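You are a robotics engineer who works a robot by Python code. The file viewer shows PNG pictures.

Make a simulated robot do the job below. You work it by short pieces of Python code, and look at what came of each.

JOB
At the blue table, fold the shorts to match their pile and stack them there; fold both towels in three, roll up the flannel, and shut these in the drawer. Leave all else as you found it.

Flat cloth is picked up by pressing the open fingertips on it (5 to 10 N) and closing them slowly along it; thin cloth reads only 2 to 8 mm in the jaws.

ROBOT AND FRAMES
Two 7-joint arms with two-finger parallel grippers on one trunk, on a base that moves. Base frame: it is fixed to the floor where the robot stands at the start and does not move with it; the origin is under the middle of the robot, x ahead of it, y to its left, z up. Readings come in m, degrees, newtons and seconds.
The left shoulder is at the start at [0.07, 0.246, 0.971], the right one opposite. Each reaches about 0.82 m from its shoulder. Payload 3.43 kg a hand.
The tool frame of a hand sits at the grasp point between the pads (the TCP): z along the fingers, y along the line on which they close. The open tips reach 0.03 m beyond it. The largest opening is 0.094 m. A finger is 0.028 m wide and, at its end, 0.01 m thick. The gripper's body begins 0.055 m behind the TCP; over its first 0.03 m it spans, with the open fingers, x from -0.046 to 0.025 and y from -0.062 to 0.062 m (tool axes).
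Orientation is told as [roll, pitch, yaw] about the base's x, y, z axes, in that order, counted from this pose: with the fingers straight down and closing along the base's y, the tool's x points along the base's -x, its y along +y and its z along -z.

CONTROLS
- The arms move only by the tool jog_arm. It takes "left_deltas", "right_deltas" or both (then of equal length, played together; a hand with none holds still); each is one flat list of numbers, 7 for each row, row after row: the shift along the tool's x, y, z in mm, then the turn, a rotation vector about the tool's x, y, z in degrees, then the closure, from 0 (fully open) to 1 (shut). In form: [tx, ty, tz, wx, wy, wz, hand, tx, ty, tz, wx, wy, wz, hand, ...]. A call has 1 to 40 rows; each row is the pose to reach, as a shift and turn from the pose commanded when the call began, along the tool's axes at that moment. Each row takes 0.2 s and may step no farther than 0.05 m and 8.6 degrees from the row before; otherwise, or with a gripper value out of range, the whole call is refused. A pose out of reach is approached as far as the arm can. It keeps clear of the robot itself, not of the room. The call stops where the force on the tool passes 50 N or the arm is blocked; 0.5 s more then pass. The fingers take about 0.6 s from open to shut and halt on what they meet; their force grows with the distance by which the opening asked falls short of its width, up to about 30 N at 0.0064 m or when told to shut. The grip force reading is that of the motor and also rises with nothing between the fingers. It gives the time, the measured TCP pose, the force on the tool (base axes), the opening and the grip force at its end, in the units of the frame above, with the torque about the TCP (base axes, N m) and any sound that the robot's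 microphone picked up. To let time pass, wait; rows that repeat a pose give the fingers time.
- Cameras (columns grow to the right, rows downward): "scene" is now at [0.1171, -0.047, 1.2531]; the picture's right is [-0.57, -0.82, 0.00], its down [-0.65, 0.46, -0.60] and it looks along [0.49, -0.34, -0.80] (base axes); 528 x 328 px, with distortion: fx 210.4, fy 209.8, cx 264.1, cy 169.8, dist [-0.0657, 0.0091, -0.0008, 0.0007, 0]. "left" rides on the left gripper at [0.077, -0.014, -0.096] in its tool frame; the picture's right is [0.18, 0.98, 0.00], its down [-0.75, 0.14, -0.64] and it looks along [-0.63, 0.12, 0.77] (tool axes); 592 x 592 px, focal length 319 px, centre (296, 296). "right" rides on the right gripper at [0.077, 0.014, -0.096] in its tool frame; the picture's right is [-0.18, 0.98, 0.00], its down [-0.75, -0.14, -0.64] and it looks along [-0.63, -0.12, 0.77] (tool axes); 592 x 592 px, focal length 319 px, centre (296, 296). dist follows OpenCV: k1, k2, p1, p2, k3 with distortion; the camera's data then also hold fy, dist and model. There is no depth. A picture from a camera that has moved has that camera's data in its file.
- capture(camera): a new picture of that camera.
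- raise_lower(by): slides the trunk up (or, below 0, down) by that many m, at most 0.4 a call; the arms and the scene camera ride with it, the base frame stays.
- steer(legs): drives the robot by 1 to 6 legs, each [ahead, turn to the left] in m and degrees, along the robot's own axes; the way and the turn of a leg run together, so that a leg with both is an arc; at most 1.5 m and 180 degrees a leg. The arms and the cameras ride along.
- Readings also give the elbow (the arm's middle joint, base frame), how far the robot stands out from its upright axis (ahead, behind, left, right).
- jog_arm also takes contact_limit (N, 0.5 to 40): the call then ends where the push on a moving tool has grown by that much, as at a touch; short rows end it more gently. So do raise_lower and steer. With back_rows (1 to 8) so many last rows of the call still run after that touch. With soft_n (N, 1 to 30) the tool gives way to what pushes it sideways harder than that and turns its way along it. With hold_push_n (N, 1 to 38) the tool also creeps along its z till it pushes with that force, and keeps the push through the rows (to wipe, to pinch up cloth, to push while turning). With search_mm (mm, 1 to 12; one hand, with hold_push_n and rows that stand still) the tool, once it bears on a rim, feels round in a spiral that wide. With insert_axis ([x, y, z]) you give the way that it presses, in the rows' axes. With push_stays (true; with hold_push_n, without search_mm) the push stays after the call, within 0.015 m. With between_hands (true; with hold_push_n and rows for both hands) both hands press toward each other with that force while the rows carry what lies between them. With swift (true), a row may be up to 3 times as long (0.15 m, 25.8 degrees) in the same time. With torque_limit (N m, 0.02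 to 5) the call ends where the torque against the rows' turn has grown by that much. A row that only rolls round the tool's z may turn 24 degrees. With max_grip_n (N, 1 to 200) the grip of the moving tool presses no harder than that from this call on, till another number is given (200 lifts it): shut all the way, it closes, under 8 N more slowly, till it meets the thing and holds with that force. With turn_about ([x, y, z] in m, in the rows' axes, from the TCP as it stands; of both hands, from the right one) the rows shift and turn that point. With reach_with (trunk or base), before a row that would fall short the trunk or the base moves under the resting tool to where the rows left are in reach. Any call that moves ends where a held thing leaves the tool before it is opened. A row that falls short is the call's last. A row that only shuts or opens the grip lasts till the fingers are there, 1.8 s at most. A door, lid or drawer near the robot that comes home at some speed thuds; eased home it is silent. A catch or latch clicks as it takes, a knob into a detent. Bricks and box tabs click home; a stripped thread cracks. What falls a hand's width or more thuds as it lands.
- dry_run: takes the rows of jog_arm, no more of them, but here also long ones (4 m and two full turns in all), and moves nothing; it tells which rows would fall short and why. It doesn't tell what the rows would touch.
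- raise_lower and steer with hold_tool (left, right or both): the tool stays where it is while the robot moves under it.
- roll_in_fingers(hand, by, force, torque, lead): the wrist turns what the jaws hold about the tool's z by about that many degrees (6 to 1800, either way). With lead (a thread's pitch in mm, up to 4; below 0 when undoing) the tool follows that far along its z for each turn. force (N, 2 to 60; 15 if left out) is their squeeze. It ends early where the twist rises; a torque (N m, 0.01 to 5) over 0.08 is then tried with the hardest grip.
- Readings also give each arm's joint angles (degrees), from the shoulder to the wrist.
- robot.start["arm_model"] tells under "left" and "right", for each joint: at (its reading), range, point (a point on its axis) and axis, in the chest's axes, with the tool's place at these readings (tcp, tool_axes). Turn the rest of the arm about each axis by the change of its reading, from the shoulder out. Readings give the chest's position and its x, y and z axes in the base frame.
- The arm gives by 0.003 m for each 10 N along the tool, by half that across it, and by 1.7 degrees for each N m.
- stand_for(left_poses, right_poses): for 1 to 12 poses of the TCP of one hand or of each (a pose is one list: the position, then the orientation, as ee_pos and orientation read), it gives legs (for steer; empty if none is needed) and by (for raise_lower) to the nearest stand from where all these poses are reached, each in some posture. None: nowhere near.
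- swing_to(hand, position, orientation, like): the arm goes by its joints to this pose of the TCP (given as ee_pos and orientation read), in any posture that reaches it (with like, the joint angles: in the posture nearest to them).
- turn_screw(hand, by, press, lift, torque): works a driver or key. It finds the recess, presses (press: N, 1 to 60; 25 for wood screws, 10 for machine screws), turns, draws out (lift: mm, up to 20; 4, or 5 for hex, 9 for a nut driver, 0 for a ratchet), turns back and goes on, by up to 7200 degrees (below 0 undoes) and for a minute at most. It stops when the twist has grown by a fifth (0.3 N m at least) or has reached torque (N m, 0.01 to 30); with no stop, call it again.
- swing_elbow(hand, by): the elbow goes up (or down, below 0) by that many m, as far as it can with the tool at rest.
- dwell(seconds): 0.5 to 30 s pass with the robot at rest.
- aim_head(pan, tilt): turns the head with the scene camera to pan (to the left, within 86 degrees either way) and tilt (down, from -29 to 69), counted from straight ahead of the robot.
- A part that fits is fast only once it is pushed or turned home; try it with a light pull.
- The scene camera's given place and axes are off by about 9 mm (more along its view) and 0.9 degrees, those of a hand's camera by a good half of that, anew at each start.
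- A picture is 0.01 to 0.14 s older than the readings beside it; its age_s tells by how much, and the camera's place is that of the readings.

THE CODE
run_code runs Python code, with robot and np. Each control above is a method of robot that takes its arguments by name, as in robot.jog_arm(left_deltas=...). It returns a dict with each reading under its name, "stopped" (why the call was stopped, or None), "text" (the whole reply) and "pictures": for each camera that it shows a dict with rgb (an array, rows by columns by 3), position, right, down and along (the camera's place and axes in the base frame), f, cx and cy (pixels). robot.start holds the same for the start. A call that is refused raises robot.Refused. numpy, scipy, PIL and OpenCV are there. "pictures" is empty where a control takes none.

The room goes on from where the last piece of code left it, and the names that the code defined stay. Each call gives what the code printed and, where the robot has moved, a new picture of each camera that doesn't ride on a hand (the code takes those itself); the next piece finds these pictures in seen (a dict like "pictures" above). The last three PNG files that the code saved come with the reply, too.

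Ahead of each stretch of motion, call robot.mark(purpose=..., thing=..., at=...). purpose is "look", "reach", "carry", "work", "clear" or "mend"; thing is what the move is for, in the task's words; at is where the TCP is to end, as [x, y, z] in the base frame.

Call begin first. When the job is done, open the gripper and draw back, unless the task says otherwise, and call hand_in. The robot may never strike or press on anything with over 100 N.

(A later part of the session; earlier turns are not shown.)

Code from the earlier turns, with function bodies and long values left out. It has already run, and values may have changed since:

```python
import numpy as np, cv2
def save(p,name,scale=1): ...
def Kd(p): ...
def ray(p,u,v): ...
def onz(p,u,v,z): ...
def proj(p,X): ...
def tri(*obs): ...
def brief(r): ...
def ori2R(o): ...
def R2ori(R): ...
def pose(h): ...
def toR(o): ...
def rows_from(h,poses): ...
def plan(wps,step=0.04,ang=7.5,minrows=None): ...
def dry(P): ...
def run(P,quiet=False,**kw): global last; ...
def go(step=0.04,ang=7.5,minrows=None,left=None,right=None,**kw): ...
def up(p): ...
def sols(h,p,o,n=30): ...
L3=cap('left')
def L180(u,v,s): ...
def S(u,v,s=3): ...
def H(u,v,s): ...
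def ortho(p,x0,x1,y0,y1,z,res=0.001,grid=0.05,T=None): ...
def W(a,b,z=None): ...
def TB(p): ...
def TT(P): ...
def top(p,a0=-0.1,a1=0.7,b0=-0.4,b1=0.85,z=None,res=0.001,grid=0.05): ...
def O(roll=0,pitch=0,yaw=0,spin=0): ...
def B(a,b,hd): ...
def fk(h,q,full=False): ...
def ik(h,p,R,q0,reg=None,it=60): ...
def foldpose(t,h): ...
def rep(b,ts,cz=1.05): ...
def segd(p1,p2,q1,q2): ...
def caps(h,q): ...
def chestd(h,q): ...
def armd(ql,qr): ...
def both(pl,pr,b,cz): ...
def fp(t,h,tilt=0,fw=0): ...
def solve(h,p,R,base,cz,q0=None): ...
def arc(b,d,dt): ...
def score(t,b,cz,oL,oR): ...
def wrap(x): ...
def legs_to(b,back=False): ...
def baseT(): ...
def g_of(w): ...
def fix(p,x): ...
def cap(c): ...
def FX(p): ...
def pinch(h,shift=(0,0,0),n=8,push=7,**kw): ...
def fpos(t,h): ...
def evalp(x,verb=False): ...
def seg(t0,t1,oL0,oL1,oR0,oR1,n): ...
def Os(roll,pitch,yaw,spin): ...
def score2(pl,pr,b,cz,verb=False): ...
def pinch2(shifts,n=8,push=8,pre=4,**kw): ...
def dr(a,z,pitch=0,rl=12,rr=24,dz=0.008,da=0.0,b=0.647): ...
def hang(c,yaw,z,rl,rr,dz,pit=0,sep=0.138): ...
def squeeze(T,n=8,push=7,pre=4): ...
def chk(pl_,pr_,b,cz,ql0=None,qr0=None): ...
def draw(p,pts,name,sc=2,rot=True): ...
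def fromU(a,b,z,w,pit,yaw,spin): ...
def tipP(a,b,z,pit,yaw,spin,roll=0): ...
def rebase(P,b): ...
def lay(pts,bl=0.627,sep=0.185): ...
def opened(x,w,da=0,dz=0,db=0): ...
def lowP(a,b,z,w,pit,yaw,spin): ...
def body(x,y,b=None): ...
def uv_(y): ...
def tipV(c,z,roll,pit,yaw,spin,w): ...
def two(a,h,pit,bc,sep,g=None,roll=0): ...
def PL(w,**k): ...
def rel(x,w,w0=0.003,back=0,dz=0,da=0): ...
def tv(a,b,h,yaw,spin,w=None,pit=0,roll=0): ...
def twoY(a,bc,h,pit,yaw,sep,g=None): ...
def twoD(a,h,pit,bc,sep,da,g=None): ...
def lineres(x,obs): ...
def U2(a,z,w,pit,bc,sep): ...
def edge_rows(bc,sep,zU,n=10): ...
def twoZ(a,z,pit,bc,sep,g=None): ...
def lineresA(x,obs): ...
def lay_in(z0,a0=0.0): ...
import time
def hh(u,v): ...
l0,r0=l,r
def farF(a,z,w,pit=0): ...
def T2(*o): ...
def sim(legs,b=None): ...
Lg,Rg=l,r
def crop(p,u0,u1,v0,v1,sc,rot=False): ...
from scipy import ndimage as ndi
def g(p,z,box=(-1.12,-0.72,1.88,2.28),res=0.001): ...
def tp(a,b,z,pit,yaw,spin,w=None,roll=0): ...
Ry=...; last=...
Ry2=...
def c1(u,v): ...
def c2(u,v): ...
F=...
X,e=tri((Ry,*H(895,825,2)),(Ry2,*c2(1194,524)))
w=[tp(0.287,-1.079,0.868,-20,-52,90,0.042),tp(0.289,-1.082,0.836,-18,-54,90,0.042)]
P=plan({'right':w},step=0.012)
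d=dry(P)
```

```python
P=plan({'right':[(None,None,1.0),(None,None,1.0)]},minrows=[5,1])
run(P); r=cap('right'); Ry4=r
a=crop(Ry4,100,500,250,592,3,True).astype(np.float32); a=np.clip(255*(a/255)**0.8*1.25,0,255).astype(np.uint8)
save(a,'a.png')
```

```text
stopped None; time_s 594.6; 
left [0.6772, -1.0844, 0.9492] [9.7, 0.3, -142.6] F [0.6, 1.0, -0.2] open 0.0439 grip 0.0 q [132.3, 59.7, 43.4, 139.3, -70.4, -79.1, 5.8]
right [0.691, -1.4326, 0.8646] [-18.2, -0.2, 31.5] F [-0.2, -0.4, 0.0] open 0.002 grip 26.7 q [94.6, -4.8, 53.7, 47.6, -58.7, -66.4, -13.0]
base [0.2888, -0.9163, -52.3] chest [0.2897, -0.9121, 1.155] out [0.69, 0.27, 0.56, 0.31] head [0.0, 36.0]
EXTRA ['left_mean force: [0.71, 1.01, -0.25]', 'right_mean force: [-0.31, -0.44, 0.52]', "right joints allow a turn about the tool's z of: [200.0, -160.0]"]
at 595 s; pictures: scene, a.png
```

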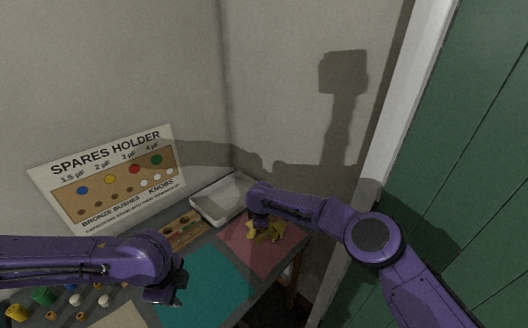

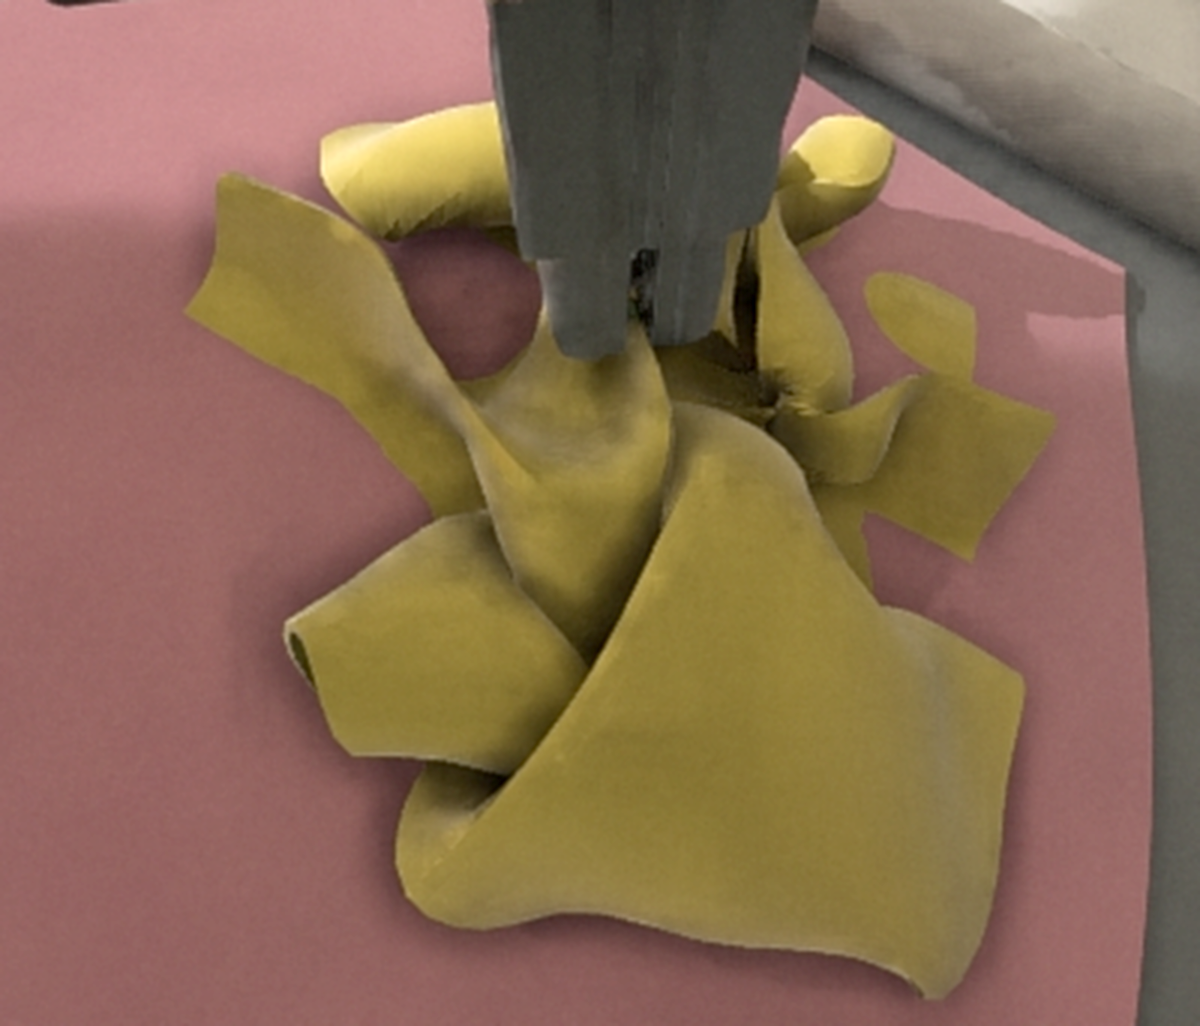

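```python
def hp(p,u0,u1,v0,v1,sc=7):
    im=up(p)[v0:v1,u0:u1].astype(np.float32).mean(2); lo=ndi.gaussian_filter(im,4); d=(im-lo)/lo
    print(round(float(d.std()),4),round(float(im.mean())))
    return cv2.resize(np.clip(128+d*1600,0,255).astype(np.uint8),None,fx=sc,fy=sc,interpolation=cv2.INTER_CUBIC)
def avg(cam,n=12):
    ps=[cap(cam) for _ in range(n)]; q=dict(ps[0]); q['rgb']=np.mean([p['rgb'].astype(np.float32) for p in ps],0); return q
Rav=avg('right')
A=np.hstack([hp(Rav,310,390,470,550),hp(Rav,110,190,470,550),hp(r0,440,520,335,415)])
save(A,'a.png')
a=cv2.resize(up(Rav)[330:592,150:480],None,fx=4,fy=4,interpolation=cv2.INTER_CUBIC); save(np.clip(255*(a.clip(0,255)/255)**0.8*1.3,0,255).astype(np.uint8),'b.png')
```

```text
0.0071 70
0.0066 76
0.1621 90
at 595 s; pictures: a.png, b.png
```

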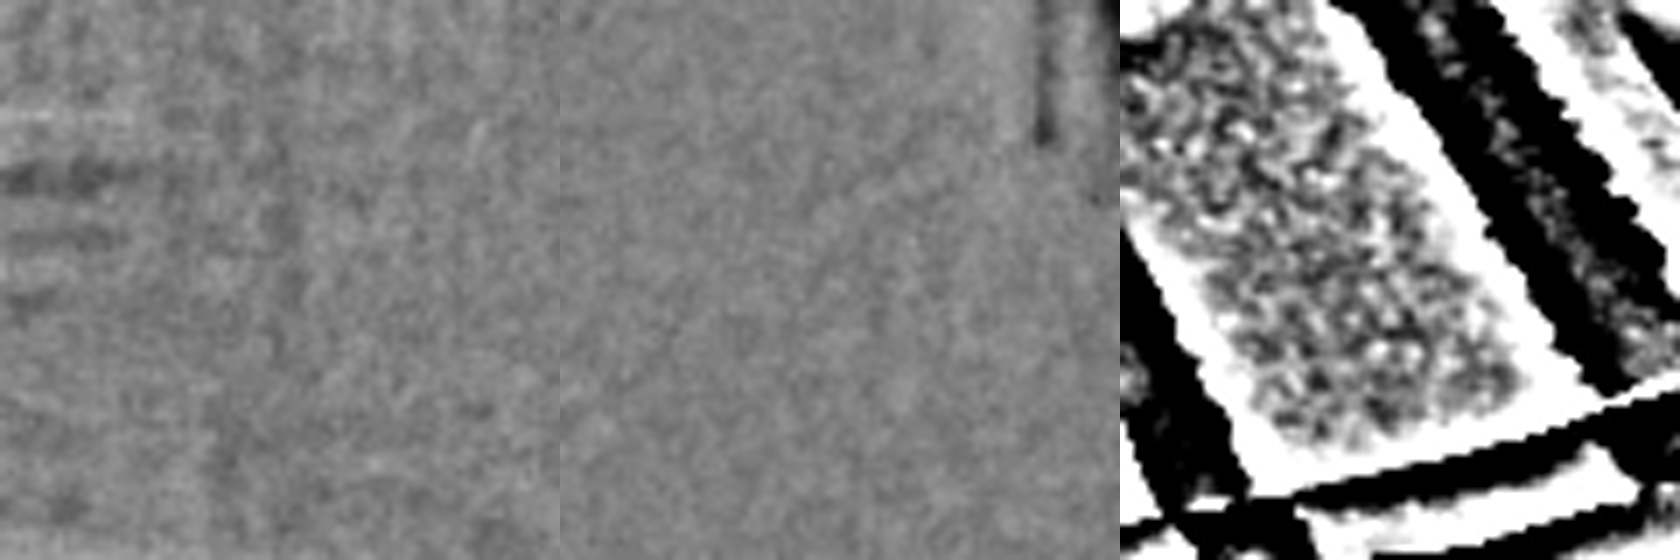

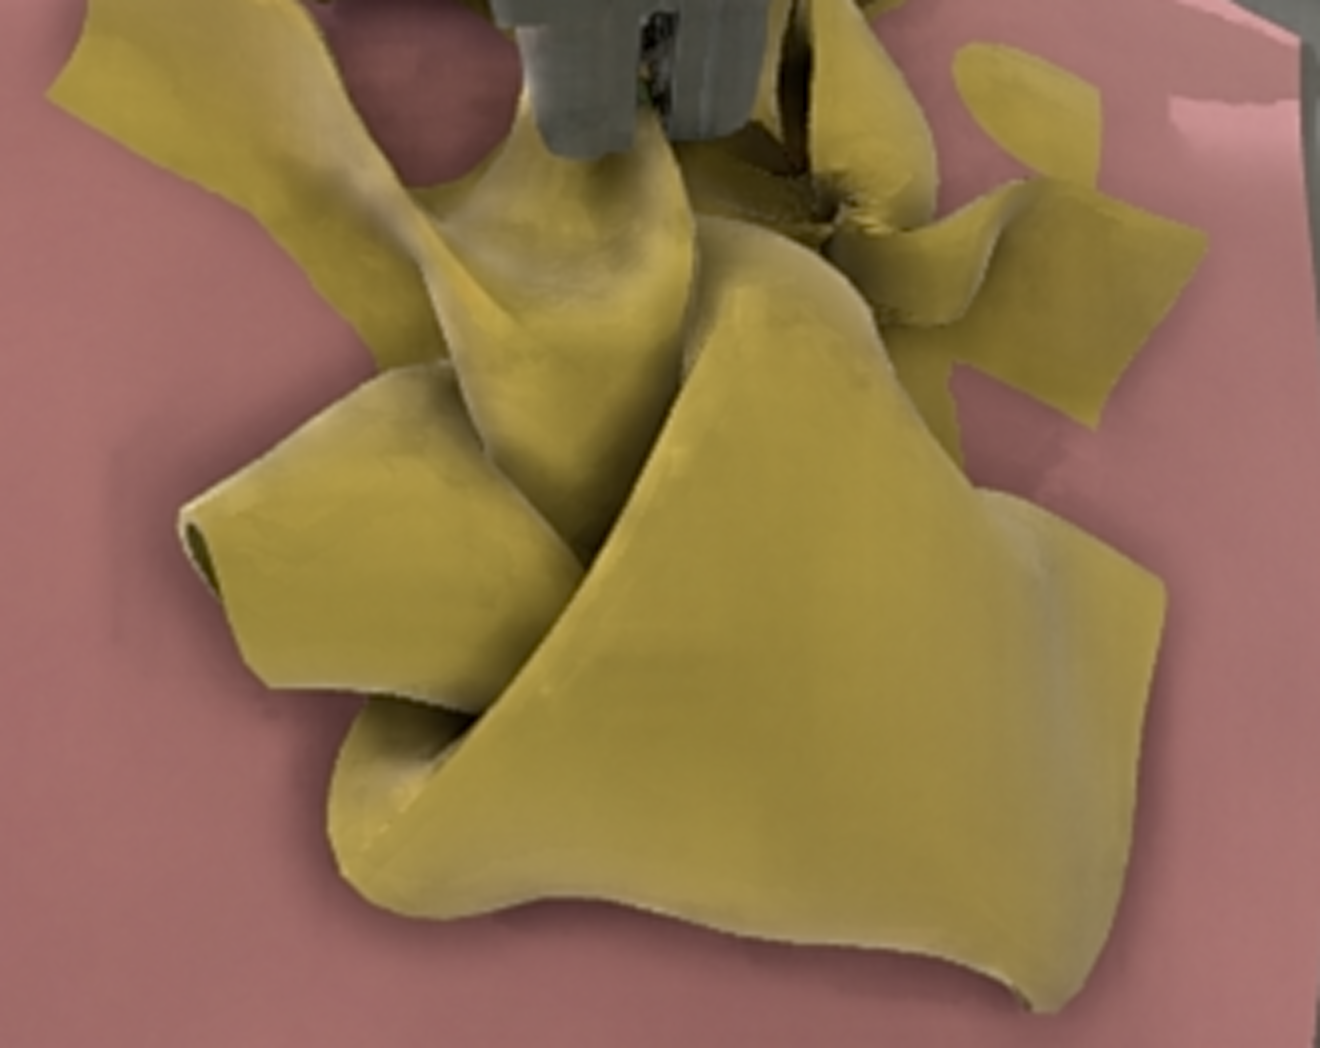

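```python
robot.mark(purpose='carry',thing='flannel',at=[float(x) for x in W(0.27,-1.06,0.93)])
P=plan({'right':[tp(0.289,-1.082,0.86,-18,-54,90),tp(0.285,-1.08,0.90,-18,-54,90)]},step=[0.008,0.015]); run(P)
r=cap('right'); save(np.clip(255*(cv2.resize(up(r),None,fx=2,fy=2,interpolation=cv2.INTER_CUBIC)/255)**0.8*1.2,0,255).astype(np.uint8),'a.png')
s=cap('scene'); save(s['rgb'][150:300,180:350],'s.png',6)
```

```text
stopped None; time_s 596.3; 
left [0.6772, -1.0845, 0.9493] [9.7, 0.3, -142.6] F [0.8, 0.9, -0.3] open 0.0439 grip 0.1 q [132.4, 59.8, 43.4, 139.3, -70.3, -79.2, 5.8]
right [0.6865, -1.4314, 0.929] [-17.8, 0.2, 32.0] F [-1.0, -0.6, 0.1] open 0.002 grip 26.5 q [102.2, -1.6, 56.7, 53.8, -54.7, -72.8, -11.1]
base [0.2888, -0.9164, -52.3] chest [0.2897, -0.9122, 1.1545] out [0.68, 0.27, 0.56, 0.31] head [0.0, 36.0]
EXTRA ["right joints allow a turn about the tool's z of: [200.0, -160.0]"]
at 597 s; pictures: scene, a.png, s.png
```

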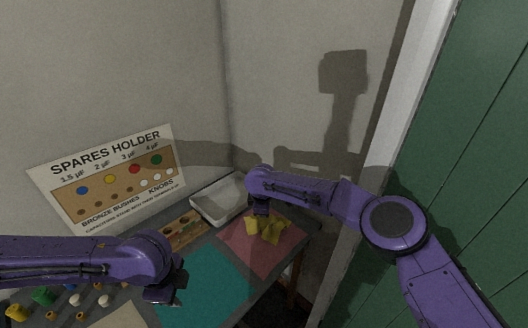

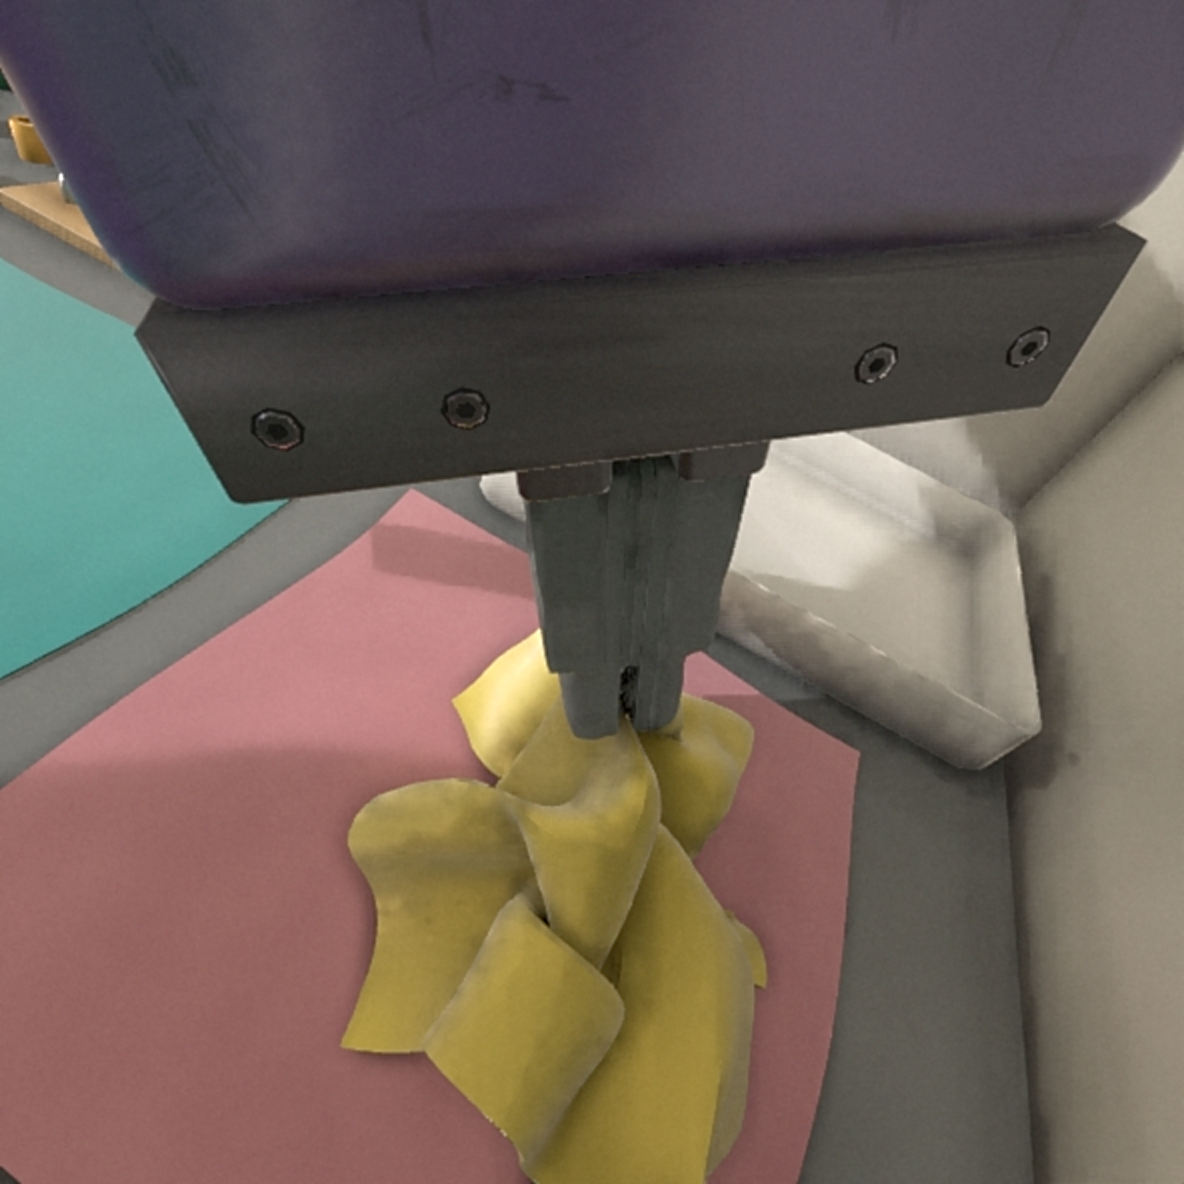

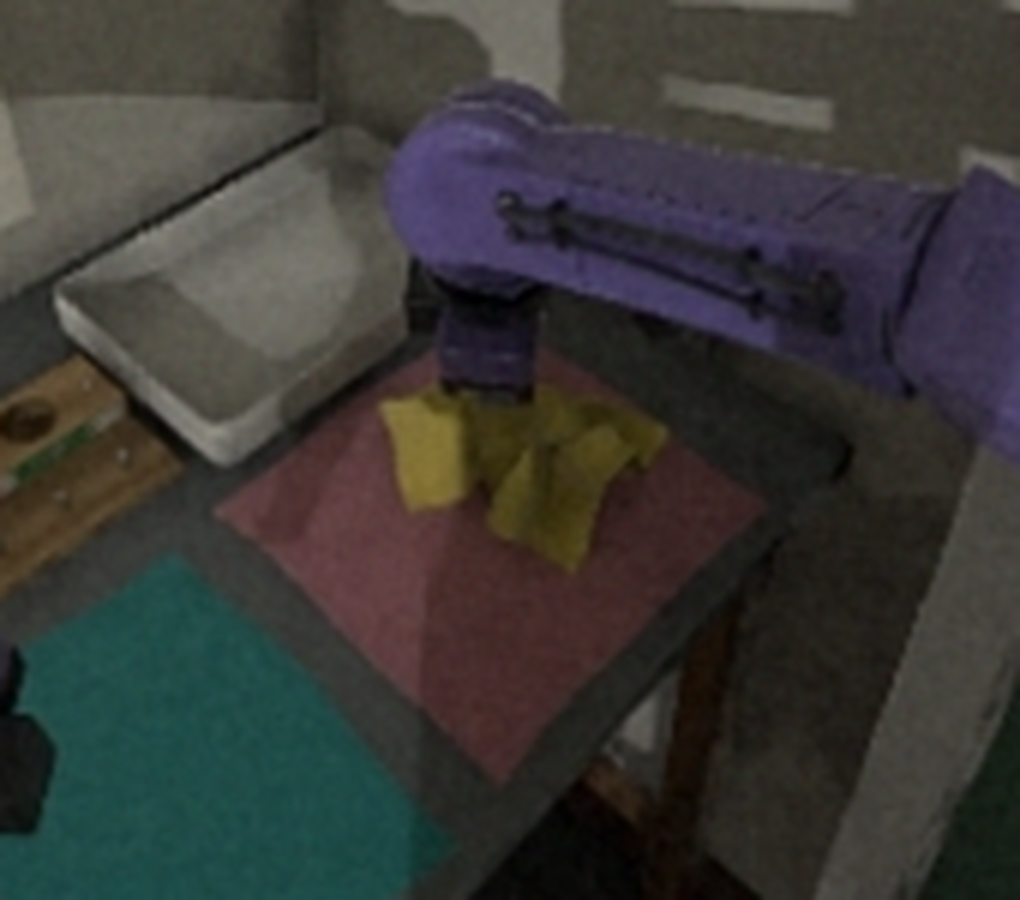

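```python
robot.mark(purpose='carry',thing='flannel',at=[float(x) for x in W(0.08,-0.12,1.08)])
hd=baseT()[2]
w=[tp(0.275,-1.07,0.98,-20,-53,90),tp(*body(0.60,-0.05),1.05,-28,hd,90),tp(*body(0.56,-0.06),1.07,-32,hd,90)]
P=plan({'right':w},step=0.035); d=dry(P)
if 'short' not in d['text']:
    run(P); print(last['right_elbow'])
    legs=[[-0.26,24],[-0.35,-35],[-0.30,58.9],[0.39,0]]; sim(legs)
    s=cap('scene'); save(s,'s.png',3)
```

```text
DRY 8 rows: every row is in reach
stopped None; time_s 599.3; 
left [0.6775, -1.0848, 0.9491] [9.7, 0.3, -142.6] F [0.7, 0.6, -0.2] open 0.0439 grip 0.0 q [132.5, 59.8, 43.5, 139.3, -70.2, -79.3, 5.8]
right [0.5744, -1.3828, 1.0945] [-32.3, 0.0, 37.5] F [-0.2, -1.0, 0.7] open 0.002 grip 26.6 q [135.2, 23.8, 57.4, 104.7, -64.7, -71.7, 6.2]
base [0.2889, -0.9164, -52.3] chest [0.29, -0.9126, 1.154] out [0.57, 0.27, 0.56, 0.41] head [0.0, 36.0]
EXTRA ["right joints allow a turn about the tool's z of: [220.0, -190.0]"]
[0.189, -1.338, 1.338]
[ -0.365  -0.439 -23.9  ] clear [0.255 1.   ]
[ -0.624  -0.211 -58.9  ] clear [0.246 0.241]
[-0.874 -0.07   0.   ] clear [0.315 0.   ]
[-0.484 -0.07   0.   ] clear [0.16 1.  ]
at 600 s; pictures: scene, s.png
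```

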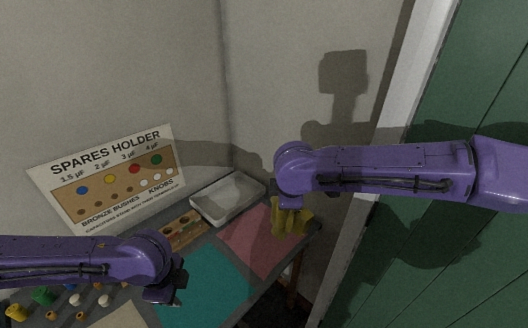

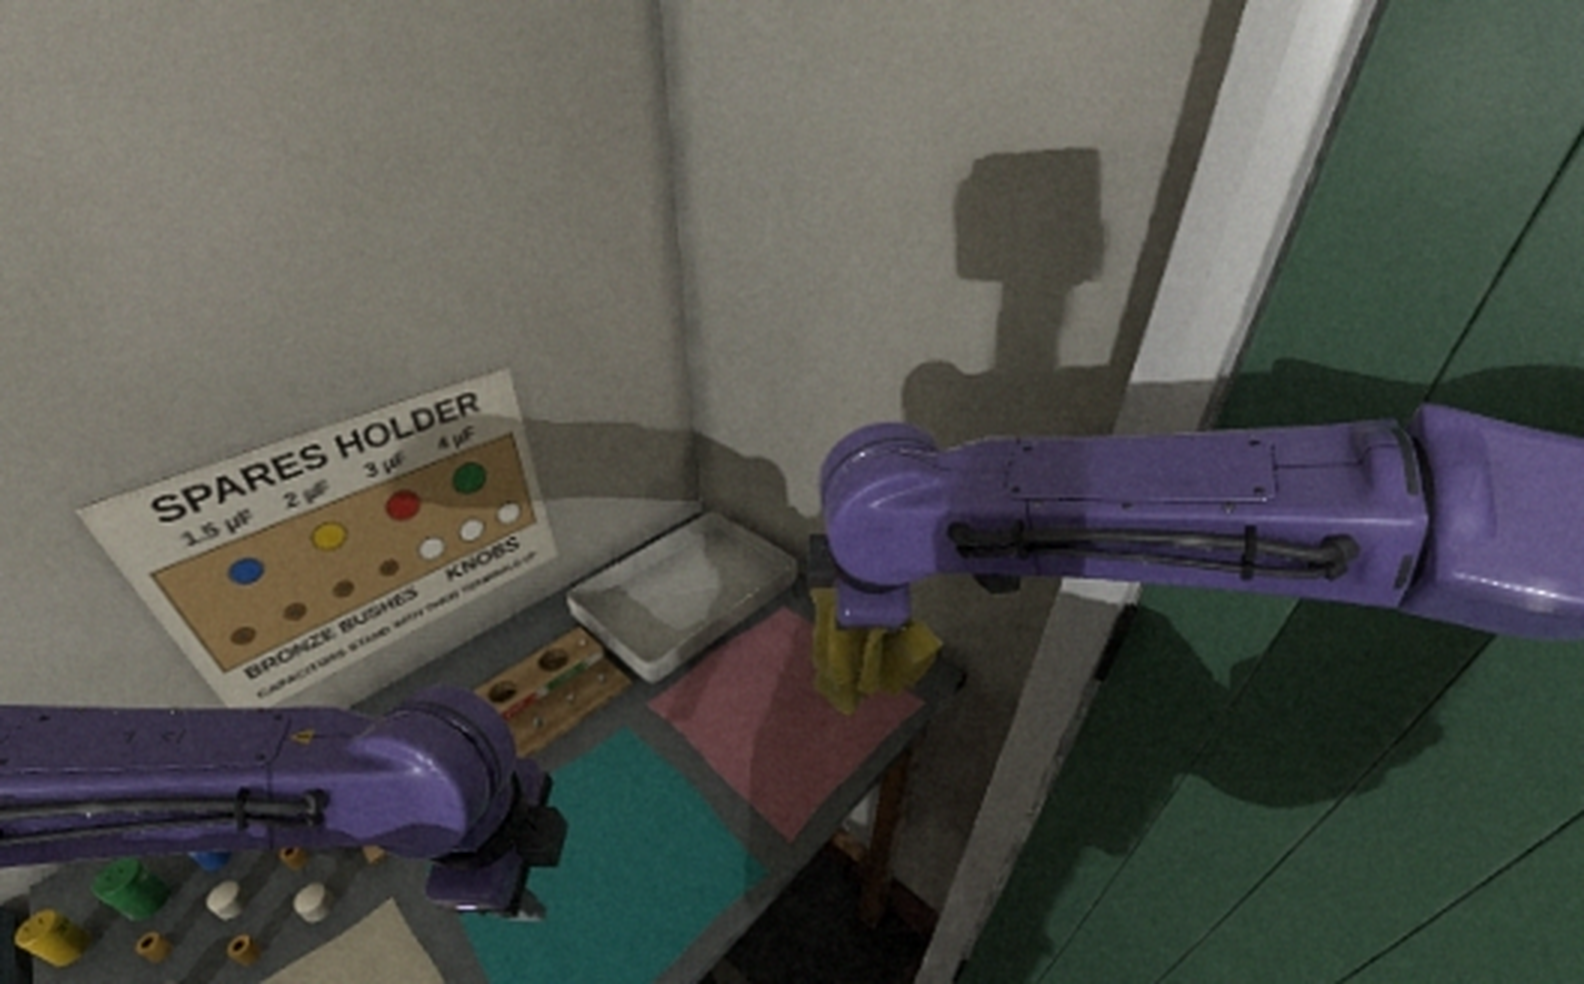

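```python
print(baseT(), last['right_opening'])
robot.mark(purpose='carry',thing='flannel',at=[float(x) for x in W(0.08,-0.12,1.09)])
legs=[[-0.26,24],[-0.35,-35],[-0.30,58.9],[0.36,0]]
last=robot.steer(legs=legs); brief(last); print(baseT())
last=robot.aim_head(pan=0,tilt=55)
s=cap('scene'); save(s,'s.png',3)
l=cap('left'); r=cap('right'); save(np.hstack([up(l),up(r)]),'h.png',1.3)
```

```text
[ -0.156  -0.59  -47.9  ] 0.002
stopped None; time_s 608.4; 
left [0.3611, -0.1997, 0.9486] [9.6, 0.4, -95.1] F [0.4, 0.8, -0.3] open 0.0439 grip 0.2 q [132.7, 59.6, 43.2, 139.3, -70.2, -79.0, 5.7]
right [0.5115, -0.4768, 1.0941] [-31.9, -0.1, 84.9] F [-0.4, -1.7, 0.7] open 0.002 grip 26.4 q [135.3, 23.5, 57.2, 104.4, -64.0, -71.6, 5.8]
base [-0.0265, -0.3677, -4.6] chest [-0.0275, -0.3689, 1.154] out [0.57, 0.27, 0.56, 0.41] head [0.0, 36.0]
[-0.513 -0.067 -0.2  ]
at 611 s; pictures: scene, s.png, h.png
```

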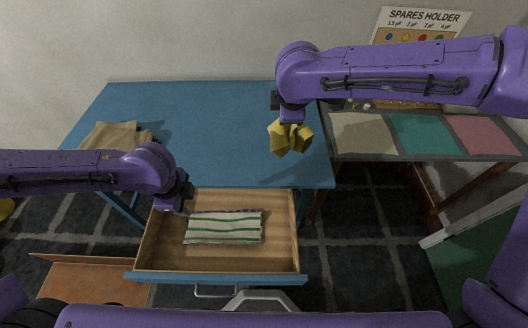

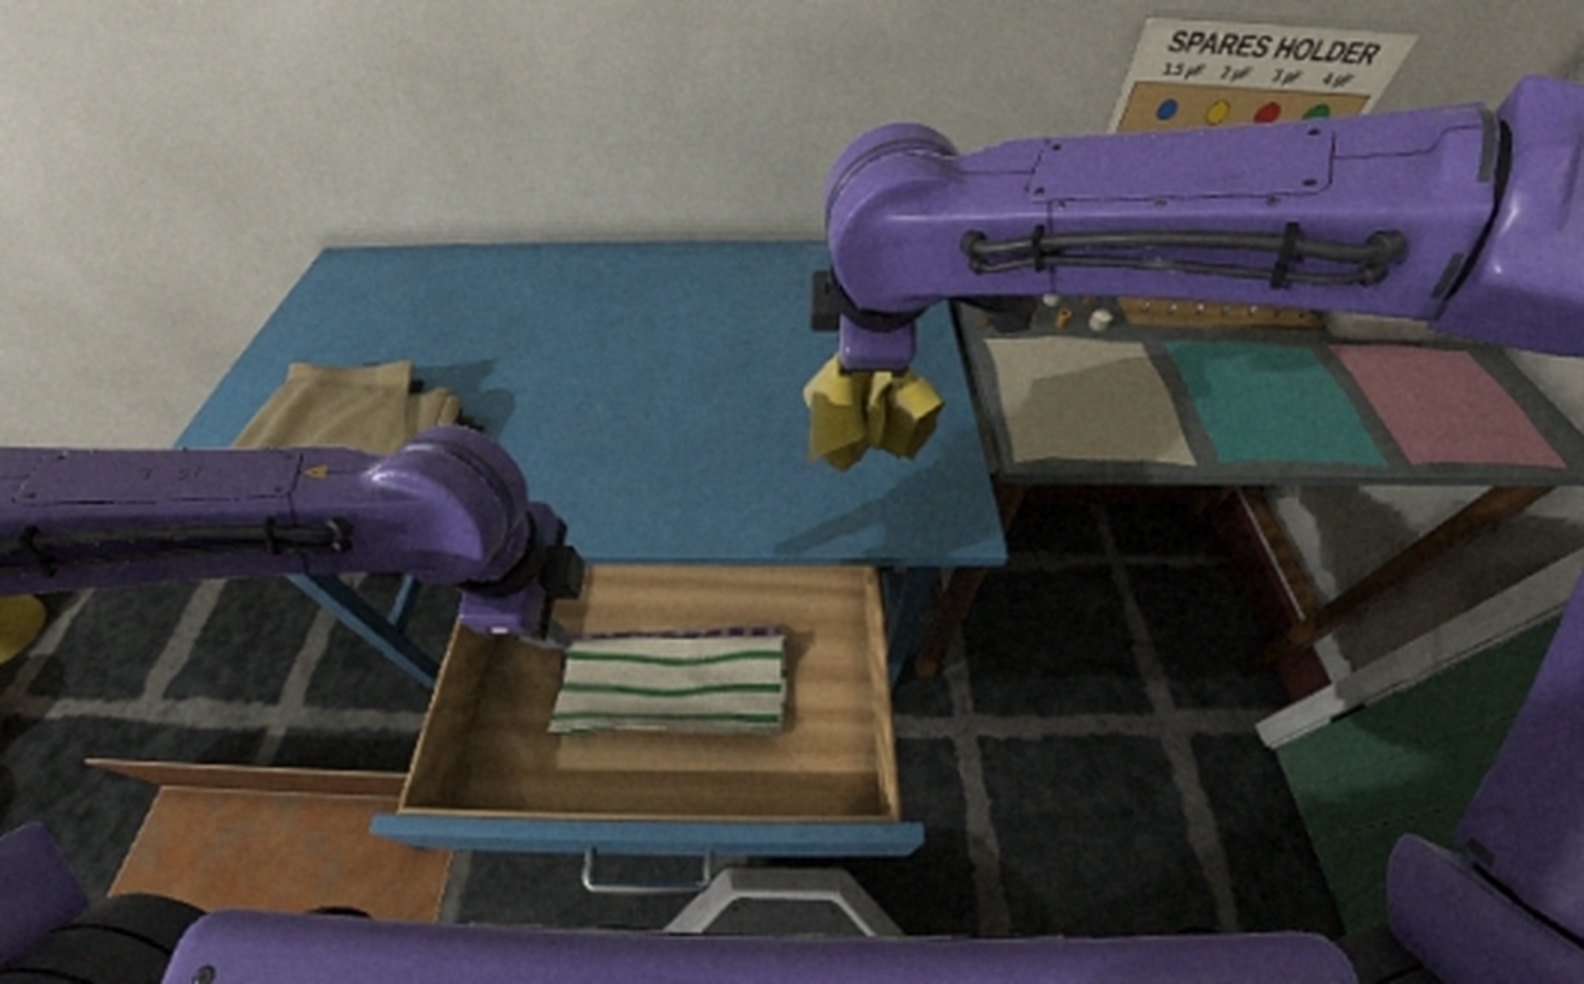

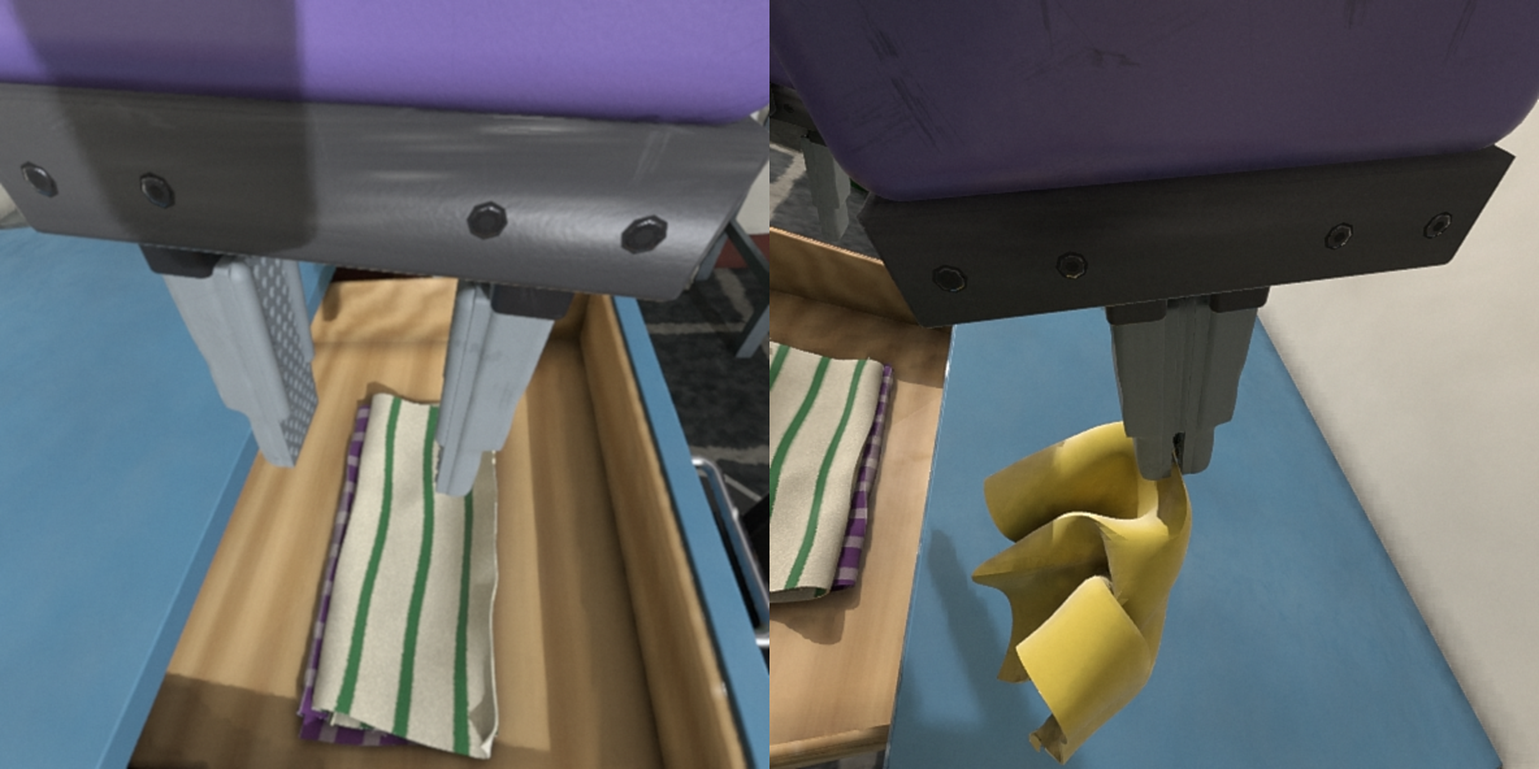

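```python
def bright(a,g=0.8,k=1.2): return np.clip(255*(np.clip(a.astype(np.float32),0,255)/255)**g*k,0,255).astype(np.uint8)
Sav=avg('scene',10); Rav=avg('right',4)
a=bright(crop(Sav,258,324,110,165,14)); b=bright(crop(Rav,130,350,310,592,3,True))
Hh=max(a.shape[0],b.shape[0]); pad=lambda x: np.pad(x,((0,Hh-x.shape[0]),(0,0),(0,0)))
save(np.hstack([pad(a),pad(b)]),'a.png'); print(a.shape,b.shape,TB(pose('right')[0]))
```

```text
(770, 924, 3) (846, 660, 3) [ 0.031 -0.135  1.095]
at 612 s; pictures: a.png
```

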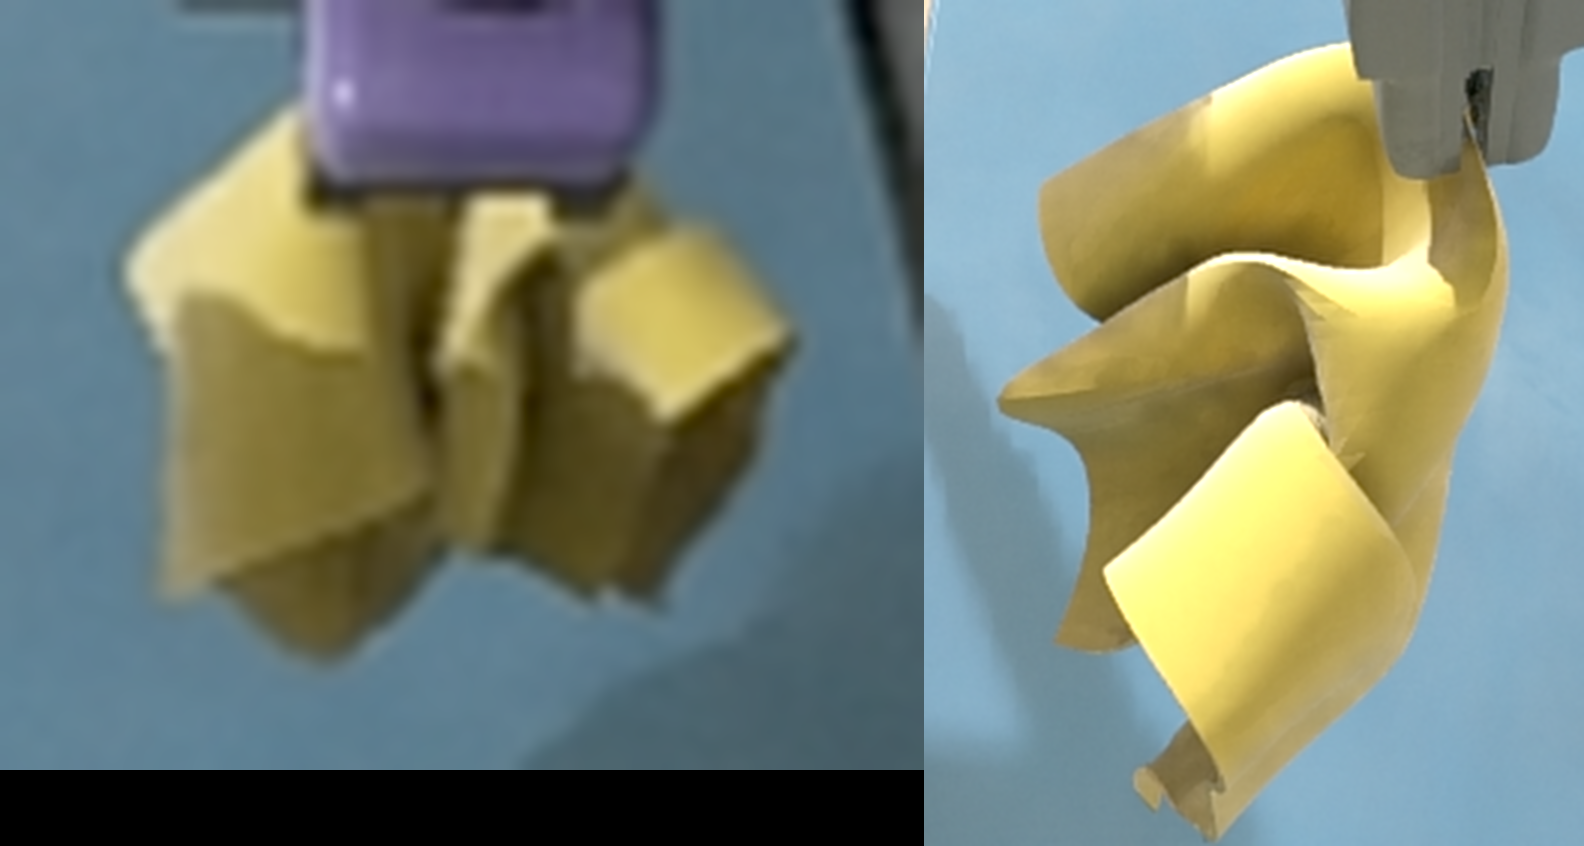

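```python
def ona(p,u,v,a):
    o,w=ray(p,u,v); t0=TB(o); t1=TB(o+w); k=(a-t0[0])/(t1[0]-t0[0]); return t0+(t1-t0)*k
def cs(u,v): return 258+(u+0.5)/14-0.5,110+(v+0.5)/14-0.5
for uv in [(170,600),(325,660),(600,600),(660,605)]:
    print(uv,[ona(Sav,*cs(*uv),a).round(3) for a in (0.0,0.03,0.06)])
def cr(u,v): return 591-(130+(u-924+0.5)/3-0.5),591-(310+(v+0.5)/3-0.5)
for p1,p2 in [((460,365),(1000,402)),((470,550),(1058,643)),((665,420),(1104,570)),((795,340),(1222,785)),((660,605),(1213,838)),((600,600),(1158,808))]:
    X,e=tri((Sav,*cs(*p1)),(Rav,*cr(*p2))); print(p1,TB(X).round(3),round(e[0],4))
R=O(-50,0,0,-90); print('fingers',TB(W(0,0,0)+R[:,2]),'cam side',TB(W(0,0,0)+R[:,0]))
```

```text
(170, 600) [array([ 0.   , -0.093,  0.98 ]), array([ 0.03 , -0.094,  0.945]), array([ 0.06 , -0.095,  0.91 ])]
(325, 660) [array([ 0.   , -0.125,  0.961]), array([ 0.03 , -0.129,  0.925]), array([ 0.06 , -0.133,  0.888])]
(600, 600) [array([ 0.   , -0.18 ,  0.981]), array([ 0.03 , -0.188,  0.946]), array([ 0.06 , -0.196,  0.911])]
(660, 605) [array([ 0.   , -0.192,  0.98 ]), array([ 0.03 , -0.201,  0.945]), array([ 0.06, -0.21,  0.91])]
(460, 365) [-0.002 -0.157  1.037] 0.0144
(470, 550) [ 0.029 -0.171  0.953] 0.0149
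(665, 420) [ 0.007 -0.187  1.026] 0.0005
(795, 340) [ 0.017 -0.211  1.038] 0.0006
(660, 605) [ 0.077 -0.217  0.889] 0.0019
(600, 600) [ 0.061 -0.204  0.905] 0.008
fingers [-0.    -0.766 -0.643] cam side [-0.     0.643 -0.766]
at 612 s; pictures: none, as the robot has not moved
```

```python
robot.mark(purpose='reach',thing='flannel (a corner)',at=[float(x) for x in W(0.07,-0.07,0.97)])
last=robot.steer(legs=[[0.052,0]]); print(last['stopped'],baseT())
w=[tp(-0.01,0.09,0.95,-5,0,-90,0.04,roll=-25),tp(0.065,0.005,0.975,0,0,-90,0.036,roll=-50)]
P=plan({'left':w},step=0.035,ang=7); d=dry(P)
if 'short' not in d['text']:
    run(P)
    L1=avg('left',3); S1b=avg('scene',8); R1b=avg('right',3)
    save(bright(crop(L1,0,592,150,592,2,True),0.9,1.05),'a.png')
    save(bright(crop(S1b,220,330,100,175,10)),'b.png')
```

```text
None [-0.466 -0.071 -0.5  ]
DRY 8 rows: every row is in reach
stopped None; time_s 616.3; 
left [0.5588, -0.3169, 0.9934] [0.1, -50.2, -94.4] F [0.3, 1.8, 0.8] open 0.035 grip 0.1 q [101.7, 51.0, 69.0, 97.1, -21.9, -56.2, -53.7]
right [0.5625, -0.4811, 1.0948] [-32.0, 0.0, 84.9] F [-0.1, -0.8, 0.4] open 0.002 grip 26.4 q [135.3, 23.5, 57.2, 104.4, -64.1, -71.6, 5.8]
base [0.0202, -0.3752, -4.9] chest [0.0234, -0.373, 1.1542] out [0.59, 0.27, 0.53, 0.41] head [0.0, 55.0]
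EXTRA ["left joints allow a turn about the tool's z of: [140.0, -280.0]"]
at 619 s; pictures: scene, a.png, b.png
```

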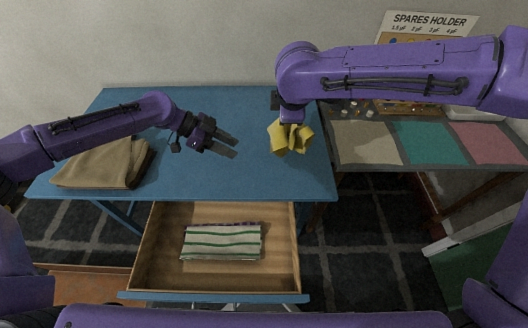

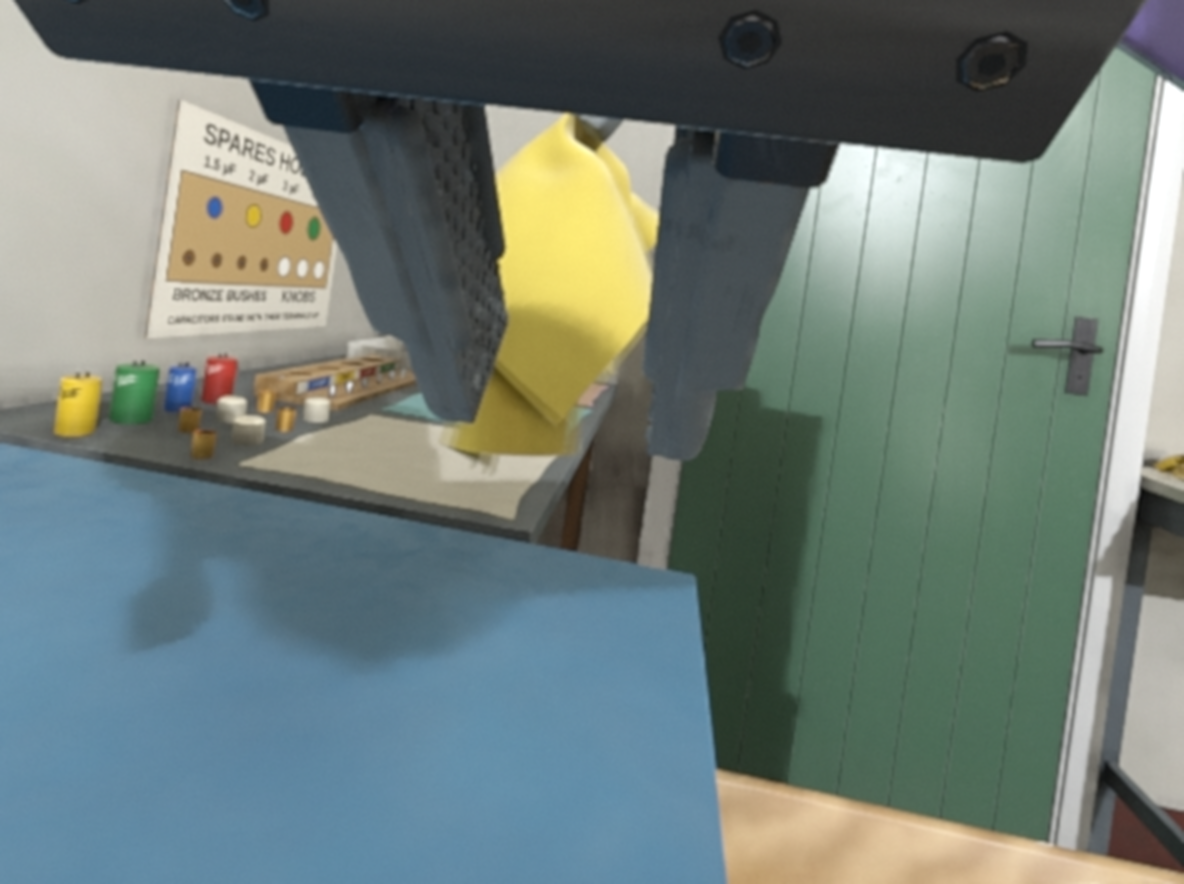

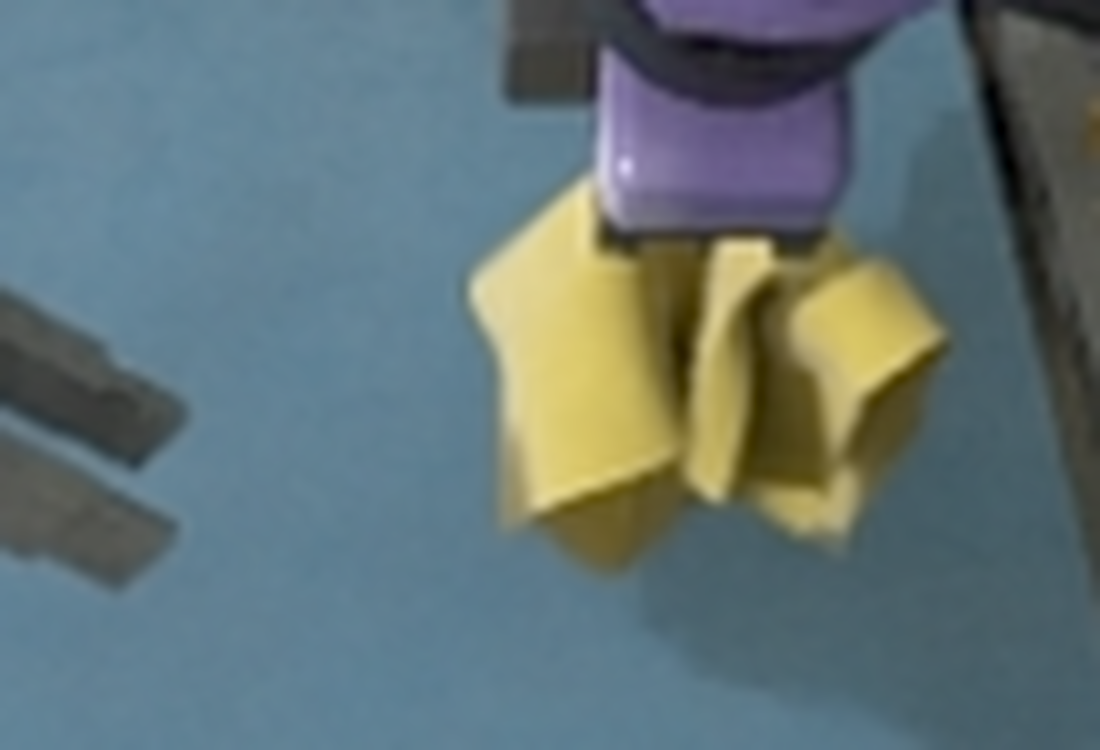

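```python
time.sleep(2)
L1=cap('left'); S1b=cap('scene'); R1b=cap('right')
a=bright(crop(L1,200,350,190,400,5,True),1.1,0.95); b=bright(crop(S1b,255,325,110,165,12))
Hh=max(a.shape[0],b.shape[0]); pad=lambda x: np.pad(x,((0,Hh-x.shape[0]),(0,0),(0,0)))
save(np.hstack([pad(a),pad(b)]),'a.png'); print(a.shape)
```

```text
(1050, 750, 3)
at 619 s; pictures: a.png
```

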